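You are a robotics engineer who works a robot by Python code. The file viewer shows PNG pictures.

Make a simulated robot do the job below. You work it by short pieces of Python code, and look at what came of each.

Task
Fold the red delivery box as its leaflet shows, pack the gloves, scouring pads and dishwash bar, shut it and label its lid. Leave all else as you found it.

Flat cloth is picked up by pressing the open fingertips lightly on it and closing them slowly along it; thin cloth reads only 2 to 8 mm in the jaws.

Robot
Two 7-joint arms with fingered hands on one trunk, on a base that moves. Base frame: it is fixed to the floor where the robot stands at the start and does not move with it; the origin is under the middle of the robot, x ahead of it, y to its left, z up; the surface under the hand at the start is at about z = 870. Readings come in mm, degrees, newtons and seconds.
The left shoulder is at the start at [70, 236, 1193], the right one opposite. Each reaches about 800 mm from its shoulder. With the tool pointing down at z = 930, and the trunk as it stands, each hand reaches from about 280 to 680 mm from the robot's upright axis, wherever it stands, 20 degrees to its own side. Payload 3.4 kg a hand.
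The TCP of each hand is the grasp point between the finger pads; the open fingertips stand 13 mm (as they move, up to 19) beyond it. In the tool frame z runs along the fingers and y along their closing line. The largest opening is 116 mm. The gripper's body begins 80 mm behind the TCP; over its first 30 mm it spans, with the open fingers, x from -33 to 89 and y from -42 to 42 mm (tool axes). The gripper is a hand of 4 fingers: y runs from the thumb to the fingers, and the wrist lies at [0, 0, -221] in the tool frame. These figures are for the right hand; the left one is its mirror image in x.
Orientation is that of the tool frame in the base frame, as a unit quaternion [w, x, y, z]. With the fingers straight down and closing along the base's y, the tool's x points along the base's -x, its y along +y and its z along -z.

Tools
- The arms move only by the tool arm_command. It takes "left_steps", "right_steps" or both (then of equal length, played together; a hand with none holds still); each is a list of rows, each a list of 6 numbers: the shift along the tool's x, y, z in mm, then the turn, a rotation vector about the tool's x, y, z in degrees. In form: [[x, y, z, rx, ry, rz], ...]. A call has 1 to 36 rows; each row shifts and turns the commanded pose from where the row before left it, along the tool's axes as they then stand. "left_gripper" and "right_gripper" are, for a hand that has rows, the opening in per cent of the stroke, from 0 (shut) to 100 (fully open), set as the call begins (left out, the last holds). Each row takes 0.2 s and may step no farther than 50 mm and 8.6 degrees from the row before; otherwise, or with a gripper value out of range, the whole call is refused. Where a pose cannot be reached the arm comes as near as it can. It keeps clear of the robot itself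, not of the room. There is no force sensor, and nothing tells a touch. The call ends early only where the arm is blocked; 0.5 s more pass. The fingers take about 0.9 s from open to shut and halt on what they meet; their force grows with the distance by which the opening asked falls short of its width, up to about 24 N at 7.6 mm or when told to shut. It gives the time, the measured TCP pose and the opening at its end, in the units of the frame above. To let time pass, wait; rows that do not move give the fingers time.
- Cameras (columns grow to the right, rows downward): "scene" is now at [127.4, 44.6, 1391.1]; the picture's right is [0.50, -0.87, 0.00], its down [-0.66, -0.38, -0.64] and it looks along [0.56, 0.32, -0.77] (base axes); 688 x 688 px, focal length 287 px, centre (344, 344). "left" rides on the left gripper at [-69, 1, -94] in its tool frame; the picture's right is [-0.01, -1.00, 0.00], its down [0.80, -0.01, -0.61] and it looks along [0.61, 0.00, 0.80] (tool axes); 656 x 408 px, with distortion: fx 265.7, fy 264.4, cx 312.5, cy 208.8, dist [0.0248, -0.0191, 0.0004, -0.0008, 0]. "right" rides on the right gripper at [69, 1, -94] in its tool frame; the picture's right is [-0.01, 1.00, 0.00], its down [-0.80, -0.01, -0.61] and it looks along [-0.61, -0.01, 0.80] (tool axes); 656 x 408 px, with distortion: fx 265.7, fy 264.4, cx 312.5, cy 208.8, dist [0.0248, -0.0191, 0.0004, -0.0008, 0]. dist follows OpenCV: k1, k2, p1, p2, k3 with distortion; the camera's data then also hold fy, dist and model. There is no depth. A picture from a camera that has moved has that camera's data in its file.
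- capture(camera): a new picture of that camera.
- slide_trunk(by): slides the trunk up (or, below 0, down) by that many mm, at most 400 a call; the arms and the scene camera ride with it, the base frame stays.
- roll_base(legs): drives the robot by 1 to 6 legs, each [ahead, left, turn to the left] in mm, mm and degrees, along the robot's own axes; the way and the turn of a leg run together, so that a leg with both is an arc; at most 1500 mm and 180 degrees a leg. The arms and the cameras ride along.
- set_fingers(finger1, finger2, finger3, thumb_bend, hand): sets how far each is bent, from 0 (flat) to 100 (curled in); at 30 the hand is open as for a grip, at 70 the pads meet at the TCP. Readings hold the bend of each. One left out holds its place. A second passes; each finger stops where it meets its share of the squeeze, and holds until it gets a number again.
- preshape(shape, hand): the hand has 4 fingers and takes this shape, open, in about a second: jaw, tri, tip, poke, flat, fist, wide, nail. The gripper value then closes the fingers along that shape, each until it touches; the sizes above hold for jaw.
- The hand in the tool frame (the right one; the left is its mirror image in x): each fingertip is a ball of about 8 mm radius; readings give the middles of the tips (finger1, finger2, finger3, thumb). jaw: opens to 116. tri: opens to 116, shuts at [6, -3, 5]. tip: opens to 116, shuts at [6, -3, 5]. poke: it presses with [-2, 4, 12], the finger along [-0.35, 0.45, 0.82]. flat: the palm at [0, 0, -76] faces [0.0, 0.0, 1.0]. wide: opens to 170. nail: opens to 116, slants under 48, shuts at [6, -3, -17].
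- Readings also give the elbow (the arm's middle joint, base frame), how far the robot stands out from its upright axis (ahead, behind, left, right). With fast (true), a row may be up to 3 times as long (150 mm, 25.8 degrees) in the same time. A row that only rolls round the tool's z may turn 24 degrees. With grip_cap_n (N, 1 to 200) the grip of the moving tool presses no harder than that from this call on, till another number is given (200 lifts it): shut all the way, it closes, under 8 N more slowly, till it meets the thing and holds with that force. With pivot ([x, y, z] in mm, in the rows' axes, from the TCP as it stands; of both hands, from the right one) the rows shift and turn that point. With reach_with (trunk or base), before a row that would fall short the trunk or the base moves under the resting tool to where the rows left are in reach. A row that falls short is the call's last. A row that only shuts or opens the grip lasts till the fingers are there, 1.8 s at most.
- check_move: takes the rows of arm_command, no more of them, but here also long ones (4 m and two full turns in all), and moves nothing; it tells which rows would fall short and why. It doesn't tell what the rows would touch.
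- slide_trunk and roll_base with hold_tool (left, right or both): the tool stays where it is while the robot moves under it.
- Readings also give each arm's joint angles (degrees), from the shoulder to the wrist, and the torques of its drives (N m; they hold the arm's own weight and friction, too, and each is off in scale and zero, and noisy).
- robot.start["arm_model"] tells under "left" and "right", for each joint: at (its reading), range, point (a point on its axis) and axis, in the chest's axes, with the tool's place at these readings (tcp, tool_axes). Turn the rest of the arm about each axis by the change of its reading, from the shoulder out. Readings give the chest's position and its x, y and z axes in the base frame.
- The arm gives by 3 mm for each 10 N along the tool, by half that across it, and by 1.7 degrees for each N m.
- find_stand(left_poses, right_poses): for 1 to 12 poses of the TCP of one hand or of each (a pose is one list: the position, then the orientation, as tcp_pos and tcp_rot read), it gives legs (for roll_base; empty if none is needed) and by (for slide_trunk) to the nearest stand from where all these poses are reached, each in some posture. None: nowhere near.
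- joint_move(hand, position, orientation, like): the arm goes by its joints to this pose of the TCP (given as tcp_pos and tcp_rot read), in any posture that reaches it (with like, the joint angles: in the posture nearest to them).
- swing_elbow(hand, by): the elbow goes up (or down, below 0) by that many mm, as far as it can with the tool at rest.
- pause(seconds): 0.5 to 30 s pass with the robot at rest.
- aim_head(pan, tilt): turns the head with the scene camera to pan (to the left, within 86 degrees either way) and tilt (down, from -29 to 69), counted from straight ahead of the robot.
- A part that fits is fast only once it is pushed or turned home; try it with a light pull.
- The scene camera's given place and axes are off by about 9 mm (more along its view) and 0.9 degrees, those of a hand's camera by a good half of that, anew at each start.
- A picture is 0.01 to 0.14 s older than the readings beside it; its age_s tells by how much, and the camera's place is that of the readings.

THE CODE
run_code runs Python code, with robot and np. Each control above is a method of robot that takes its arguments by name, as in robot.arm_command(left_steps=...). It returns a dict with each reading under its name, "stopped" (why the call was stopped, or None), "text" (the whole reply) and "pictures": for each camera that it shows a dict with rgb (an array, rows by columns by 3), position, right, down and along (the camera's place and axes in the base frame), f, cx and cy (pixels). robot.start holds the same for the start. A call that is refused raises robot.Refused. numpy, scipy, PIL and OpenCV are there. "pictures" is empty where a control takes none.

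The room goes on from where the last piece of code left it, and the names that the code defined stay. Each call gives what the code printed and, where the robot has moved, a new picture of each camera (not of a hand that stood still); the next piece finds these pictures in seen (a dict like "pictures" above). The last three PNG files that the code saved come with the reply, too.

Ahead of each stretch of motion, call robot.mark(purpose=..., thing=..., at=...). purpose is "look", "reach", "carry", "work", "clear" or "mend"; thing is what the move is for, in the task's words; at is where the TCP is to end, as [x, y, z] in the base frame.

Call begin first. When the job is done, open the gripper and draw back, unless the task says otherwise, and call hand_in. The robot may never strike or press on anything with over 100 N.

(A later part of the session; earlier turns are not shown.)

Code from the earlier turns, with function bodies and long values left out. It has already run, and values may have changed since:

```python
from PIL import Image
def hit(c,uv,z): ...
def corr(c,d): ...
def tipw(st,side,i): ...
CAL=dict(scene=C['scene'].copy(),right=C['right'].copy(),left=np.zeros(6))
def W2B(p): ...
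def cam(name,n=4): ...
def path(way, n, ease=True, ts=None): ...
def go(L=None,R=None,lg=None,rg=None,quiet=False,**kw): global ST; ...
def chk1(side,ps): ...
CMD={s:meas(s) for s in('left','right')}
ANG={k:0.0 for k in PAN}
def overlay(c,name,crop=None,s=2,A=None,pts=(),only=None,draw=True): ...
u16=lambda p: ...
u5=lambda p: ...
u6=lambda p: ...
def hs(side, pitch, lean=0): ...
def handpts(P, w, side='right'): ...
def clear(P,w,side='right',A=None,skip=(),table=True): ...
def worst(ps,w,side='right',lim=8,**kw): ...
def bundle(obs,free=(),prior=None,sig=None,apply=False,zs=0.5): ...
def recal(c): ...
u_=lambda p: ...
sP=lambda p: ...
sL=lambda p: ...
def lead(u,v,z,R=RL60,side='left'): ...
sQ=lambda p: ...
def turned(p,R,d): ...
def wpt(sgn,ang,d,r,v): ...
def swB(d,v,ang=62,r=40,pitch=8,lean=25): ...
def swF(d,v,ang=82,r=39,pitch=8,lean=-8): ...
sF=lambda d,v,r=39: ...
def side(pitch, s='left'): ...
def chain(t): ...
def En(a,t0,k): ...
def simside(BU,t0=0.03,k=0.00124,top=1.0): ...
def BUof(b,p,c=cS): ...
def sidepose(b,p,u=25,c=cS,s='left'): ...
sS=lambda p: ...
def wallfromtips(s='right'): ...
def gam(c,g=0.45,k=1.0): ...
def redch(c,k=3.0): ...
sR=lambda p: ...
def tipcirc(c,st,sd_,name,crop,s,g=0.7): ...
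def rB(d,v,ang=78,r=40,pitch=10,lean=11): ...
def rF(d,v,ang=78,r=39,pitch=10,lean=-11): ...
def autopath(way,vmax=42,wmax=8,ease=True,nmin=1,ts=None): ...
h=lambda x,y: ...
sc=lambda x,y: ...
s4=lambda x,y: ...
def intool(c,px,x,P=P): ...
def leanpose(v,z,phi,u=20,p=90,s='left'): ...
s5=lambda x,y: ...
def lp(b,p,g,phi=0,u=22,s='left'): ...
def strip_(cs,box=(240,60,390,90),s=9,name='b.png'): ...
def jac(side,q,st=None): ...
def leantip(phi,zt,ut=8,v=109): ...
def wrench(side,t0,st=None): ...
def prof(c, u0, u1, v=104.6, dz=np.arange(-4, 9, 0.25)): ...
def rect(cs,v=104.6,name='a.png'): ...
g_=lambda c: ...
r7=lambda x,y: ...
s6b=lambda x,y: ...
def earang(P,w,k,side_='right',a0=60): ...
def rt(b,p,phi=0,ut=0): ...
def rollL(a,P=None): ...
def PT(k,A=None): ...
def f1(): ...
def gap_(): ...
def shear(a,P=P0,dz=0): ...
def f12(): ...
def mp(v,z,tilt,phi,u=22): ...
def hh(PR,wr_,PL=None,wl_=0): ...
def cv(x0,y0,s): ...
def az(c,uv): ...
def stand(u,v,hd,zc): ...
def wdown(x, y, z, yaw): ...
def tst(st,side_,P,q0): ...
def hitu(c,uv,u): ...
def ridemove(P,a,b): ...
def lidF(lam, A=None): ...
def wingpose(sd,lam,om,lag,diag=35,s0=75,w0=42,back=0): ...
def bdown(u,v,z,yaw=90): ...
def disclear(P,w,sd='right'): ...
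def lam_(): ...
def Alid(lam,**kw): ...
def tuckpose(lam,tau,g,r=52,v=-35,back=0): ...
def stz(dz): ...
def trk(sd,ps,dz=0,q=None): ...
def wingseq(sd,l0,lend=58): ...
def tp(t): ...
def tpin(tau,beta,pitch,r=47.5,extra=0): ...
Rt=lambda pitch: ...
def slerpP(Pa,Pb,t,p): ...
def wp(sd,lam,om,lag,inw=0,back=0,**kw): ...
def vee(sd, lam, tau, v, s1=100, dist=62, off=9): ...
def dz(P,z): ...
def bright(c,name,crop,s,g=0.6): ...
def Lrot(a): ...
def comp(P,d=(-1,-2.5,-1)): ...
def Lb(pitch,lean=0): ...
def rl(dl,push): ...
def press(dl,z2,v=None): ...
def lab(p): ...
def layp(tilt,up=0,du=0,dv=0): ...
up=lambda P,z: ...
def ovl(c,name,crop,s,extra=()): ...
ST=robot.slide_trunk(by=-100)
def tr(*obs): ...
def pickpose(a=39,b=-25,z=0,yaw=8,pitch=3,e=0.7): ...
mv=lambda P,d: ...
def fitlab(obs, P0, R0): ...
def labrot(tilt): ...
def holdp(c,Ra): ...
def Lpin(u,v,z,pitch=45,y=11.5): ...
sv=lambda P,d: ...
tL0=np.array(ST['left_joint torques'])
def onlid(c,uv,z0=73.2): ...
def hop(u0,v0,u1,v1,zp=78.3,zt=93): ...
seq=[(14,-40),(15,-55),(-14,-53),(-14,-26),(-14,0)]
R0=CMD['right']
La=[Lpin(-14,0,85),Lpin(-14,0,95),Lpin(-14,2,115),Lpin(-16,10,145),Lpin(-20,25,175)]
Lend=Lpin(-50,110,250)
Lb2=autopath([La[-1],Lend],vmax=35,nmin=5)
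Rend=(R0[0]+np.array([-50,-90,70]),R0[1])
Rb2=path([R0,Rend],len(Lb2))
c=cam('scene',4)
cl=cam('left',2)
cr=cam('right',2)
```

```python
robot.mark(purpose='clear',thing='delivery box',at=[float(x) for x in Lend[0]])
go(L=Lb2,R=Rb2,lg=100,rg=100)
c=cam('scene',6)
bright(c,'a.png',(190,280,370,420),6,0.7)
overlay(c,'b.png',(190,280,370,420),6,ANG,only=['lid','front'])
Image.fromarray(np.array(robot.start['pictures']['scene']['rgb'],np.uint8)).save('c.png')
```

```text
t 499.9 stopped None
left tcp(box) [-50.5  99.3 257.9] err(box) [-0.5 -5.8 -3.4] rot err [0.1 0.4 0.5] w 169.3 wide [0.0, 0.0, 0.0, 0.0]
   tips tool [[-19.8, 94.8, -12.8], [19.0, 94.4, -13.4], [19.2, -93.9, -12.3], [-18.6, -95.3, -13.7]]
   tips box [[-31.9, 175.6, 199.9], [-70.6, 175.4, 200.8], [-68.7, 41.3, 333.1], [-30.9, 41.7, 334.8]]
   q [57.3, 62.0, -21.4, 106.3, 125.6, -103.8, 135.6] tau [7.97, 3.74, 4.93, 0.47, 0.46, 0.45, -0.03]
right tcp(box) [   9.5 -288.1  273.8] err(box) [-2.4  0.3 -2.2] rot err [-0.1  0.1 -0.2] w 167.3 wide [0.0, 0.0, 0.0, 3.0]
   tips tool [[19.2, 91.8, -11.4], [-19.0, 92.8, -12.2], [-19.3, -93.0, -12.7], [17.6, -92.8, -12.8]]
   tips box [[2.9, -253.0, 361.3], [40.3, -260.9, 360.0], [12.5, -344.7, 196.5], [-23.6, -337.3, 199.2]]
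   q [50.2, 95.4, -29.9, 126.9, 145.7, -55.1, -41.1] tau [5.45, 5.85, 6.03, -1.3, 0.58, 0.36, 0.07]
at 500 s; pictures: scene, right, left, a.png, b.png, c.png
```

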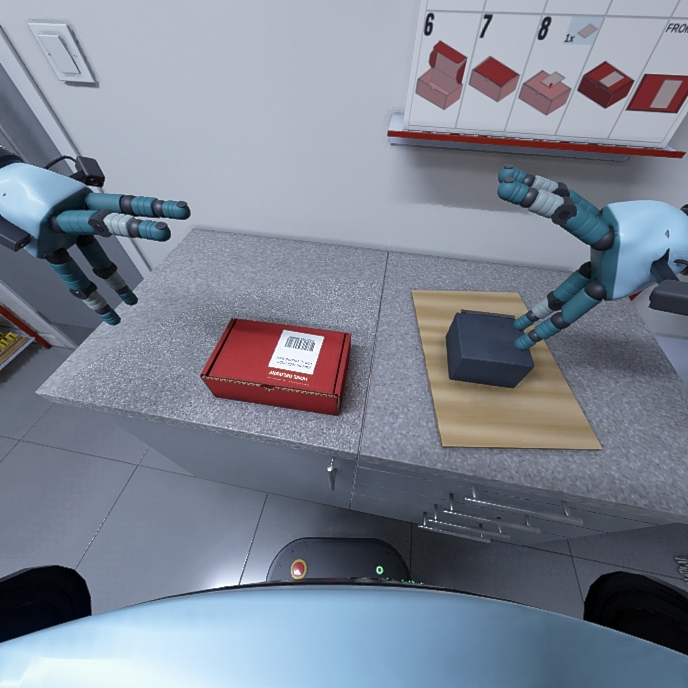

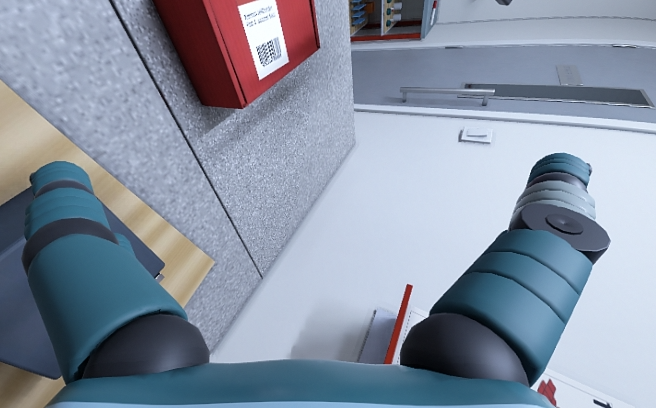

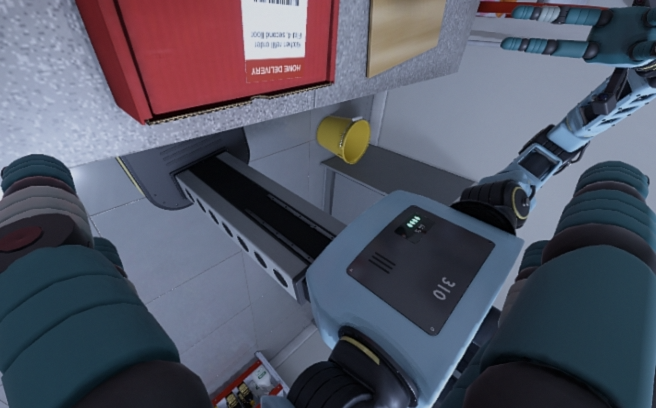

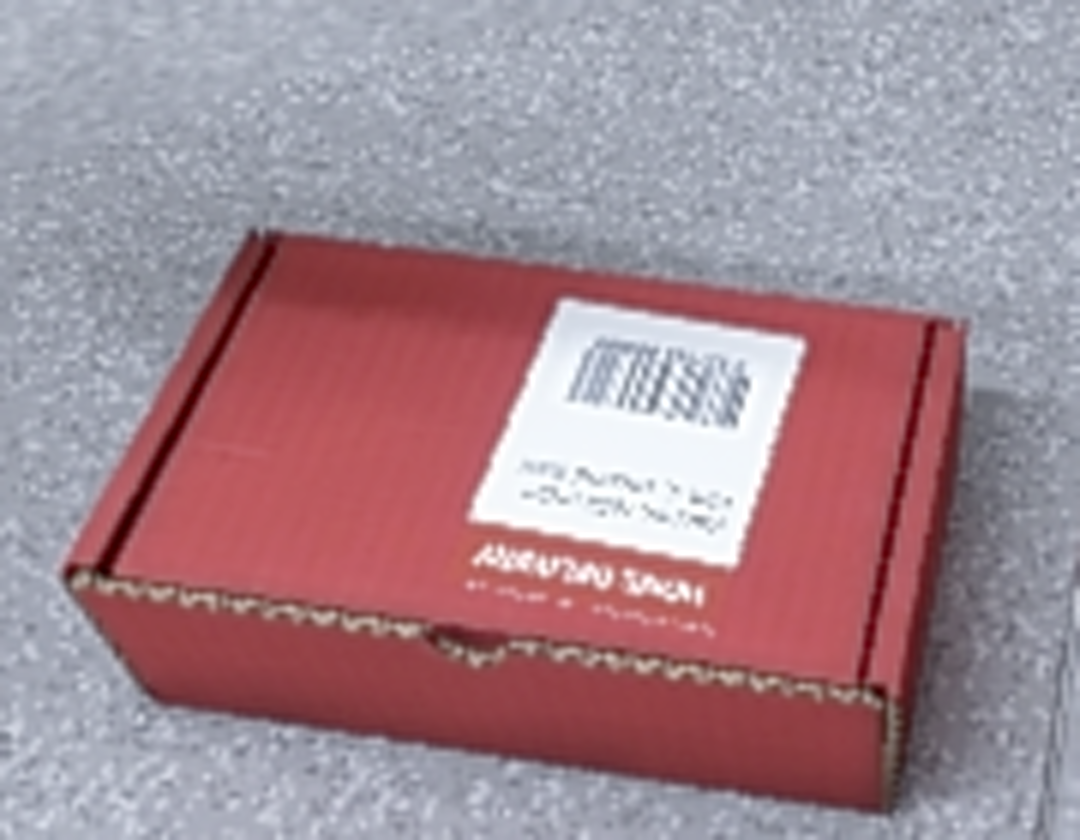

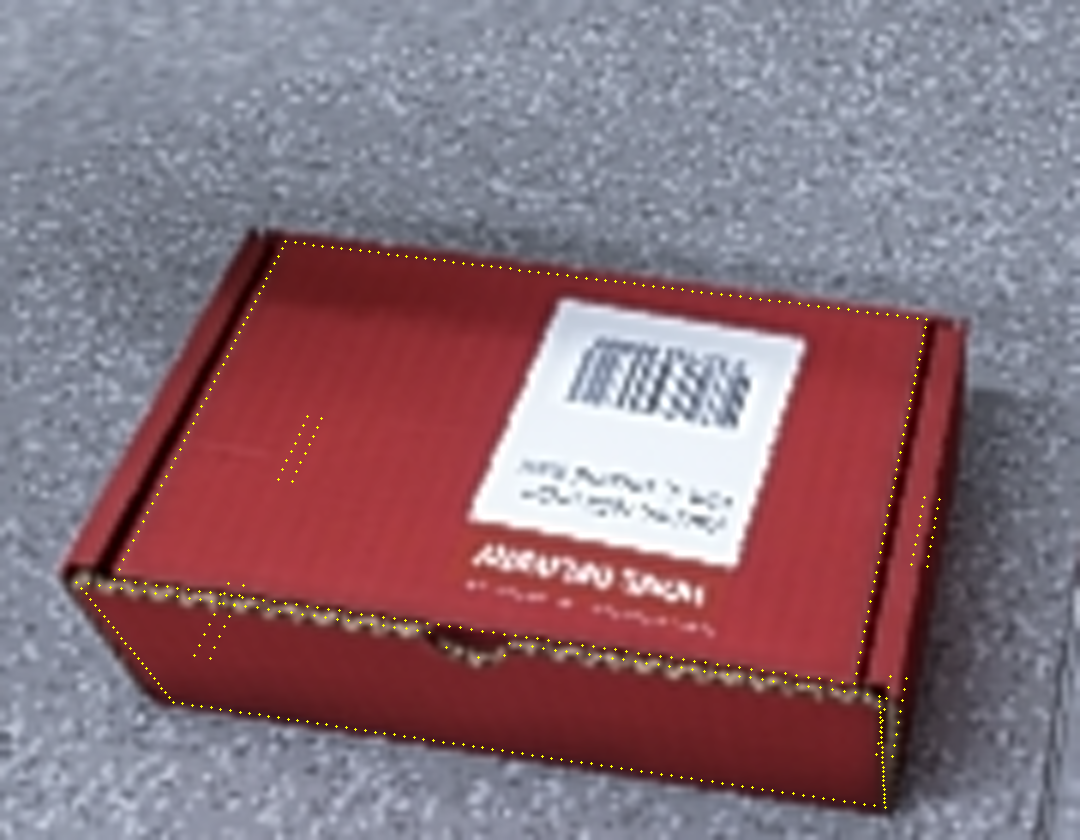

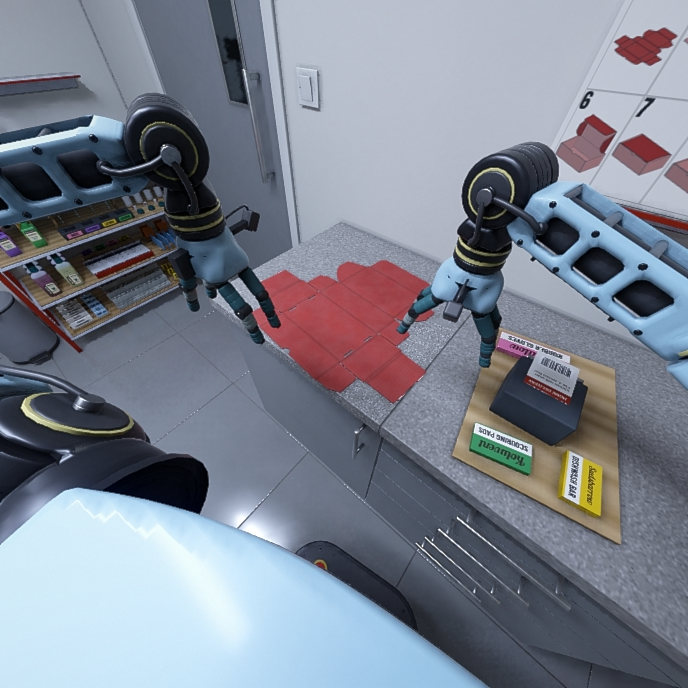

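```python
c0=corr(robot.start['pictures']['scene'],CAL['scene'])
for nm,a,b,z in [('board near-left',(452,456),(442,446),880),('board near-right',(621,542),(602,448),880),('dispenser near-left top',(490,407),(447,352),925)]:
    print(nm,np.round(hit(c0,a,z)),np.round(hit(c,b,z)))
print('right hand to dispenser',disclear(CMD['right'],170))
bright(c0,'a.png',(440,310,640,560),4,0.7)
bright(c,'b.png',(400,270,620,460),4,0.7)
```

```text
board near-left [380. -39. 880.] [383. -36. 880.]
board near-right [ 383. -297.  880.] [ 382. -294.  880.]
dispenser near-left top [480. -66. 925.] [538. -65. 925.]
right hand to dispenser 103
at 500 s; pictures: a.png, b.png
```

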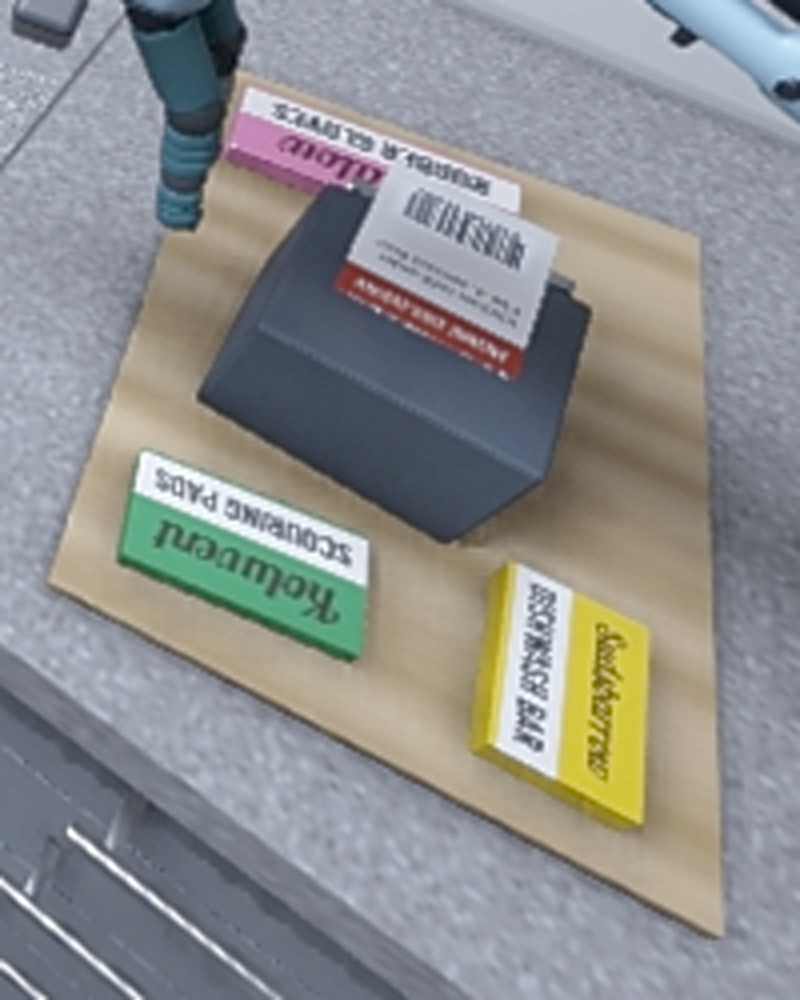

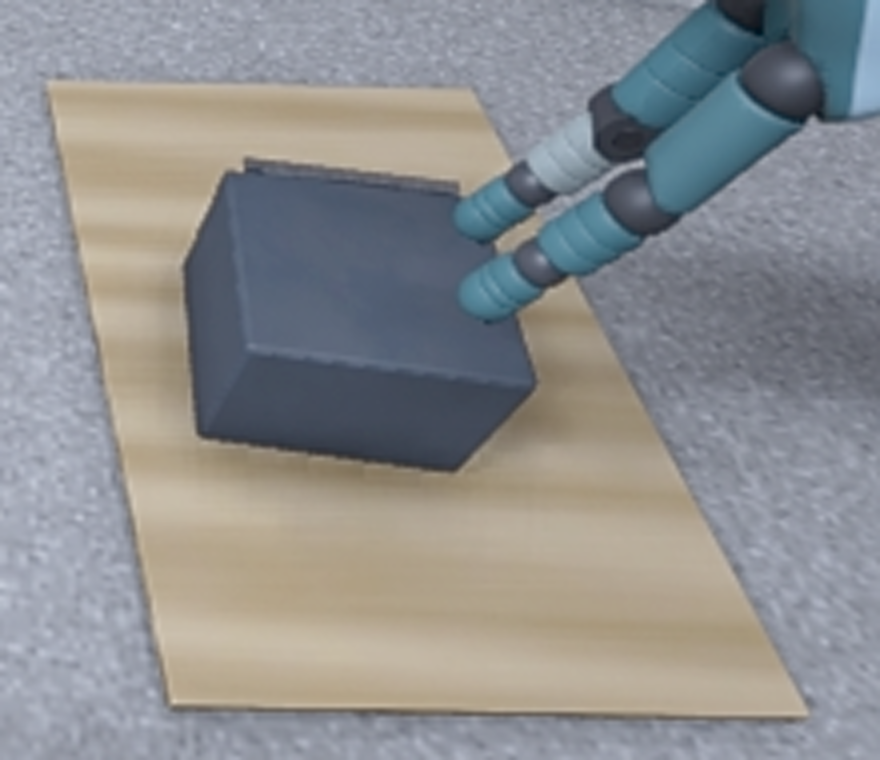

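```python
f0=lambda x,y:(440+(x+.5)/4-.5,310+(y+.5)/4-.5)
f1=lambda x,y:(400+(x+.5)/4-.5,270+(y+.5)/4-.5)
for nm,a,b,z in [('near-left bottom',f0(198,400),f1(199,437),873),('near-right bottom',f0(445,542),f1(457,472),873),('near-left top',f0(260,325),f1(248,350),950),('near-right top',f0(545,478),f1(537,385),950)]:
    print(nm,np.round(hit(c0,a,z)),np.round(hit(c,b,z)))
```

```text
near-left bottom [512. -78. 873.] [513. -79. 873.]
near-right bottom [ 496. -194.  873.] [ 495. -196.  873.]
near-left top [509. -76. 950.] [509. -76. 950.]
near-right top [ 492. -192.  950.] [ 493. -192.  950.]
at 500 s; pictures: none, as the robot has not moved
```

Request:
hand_in()

```text
Handed in.
```

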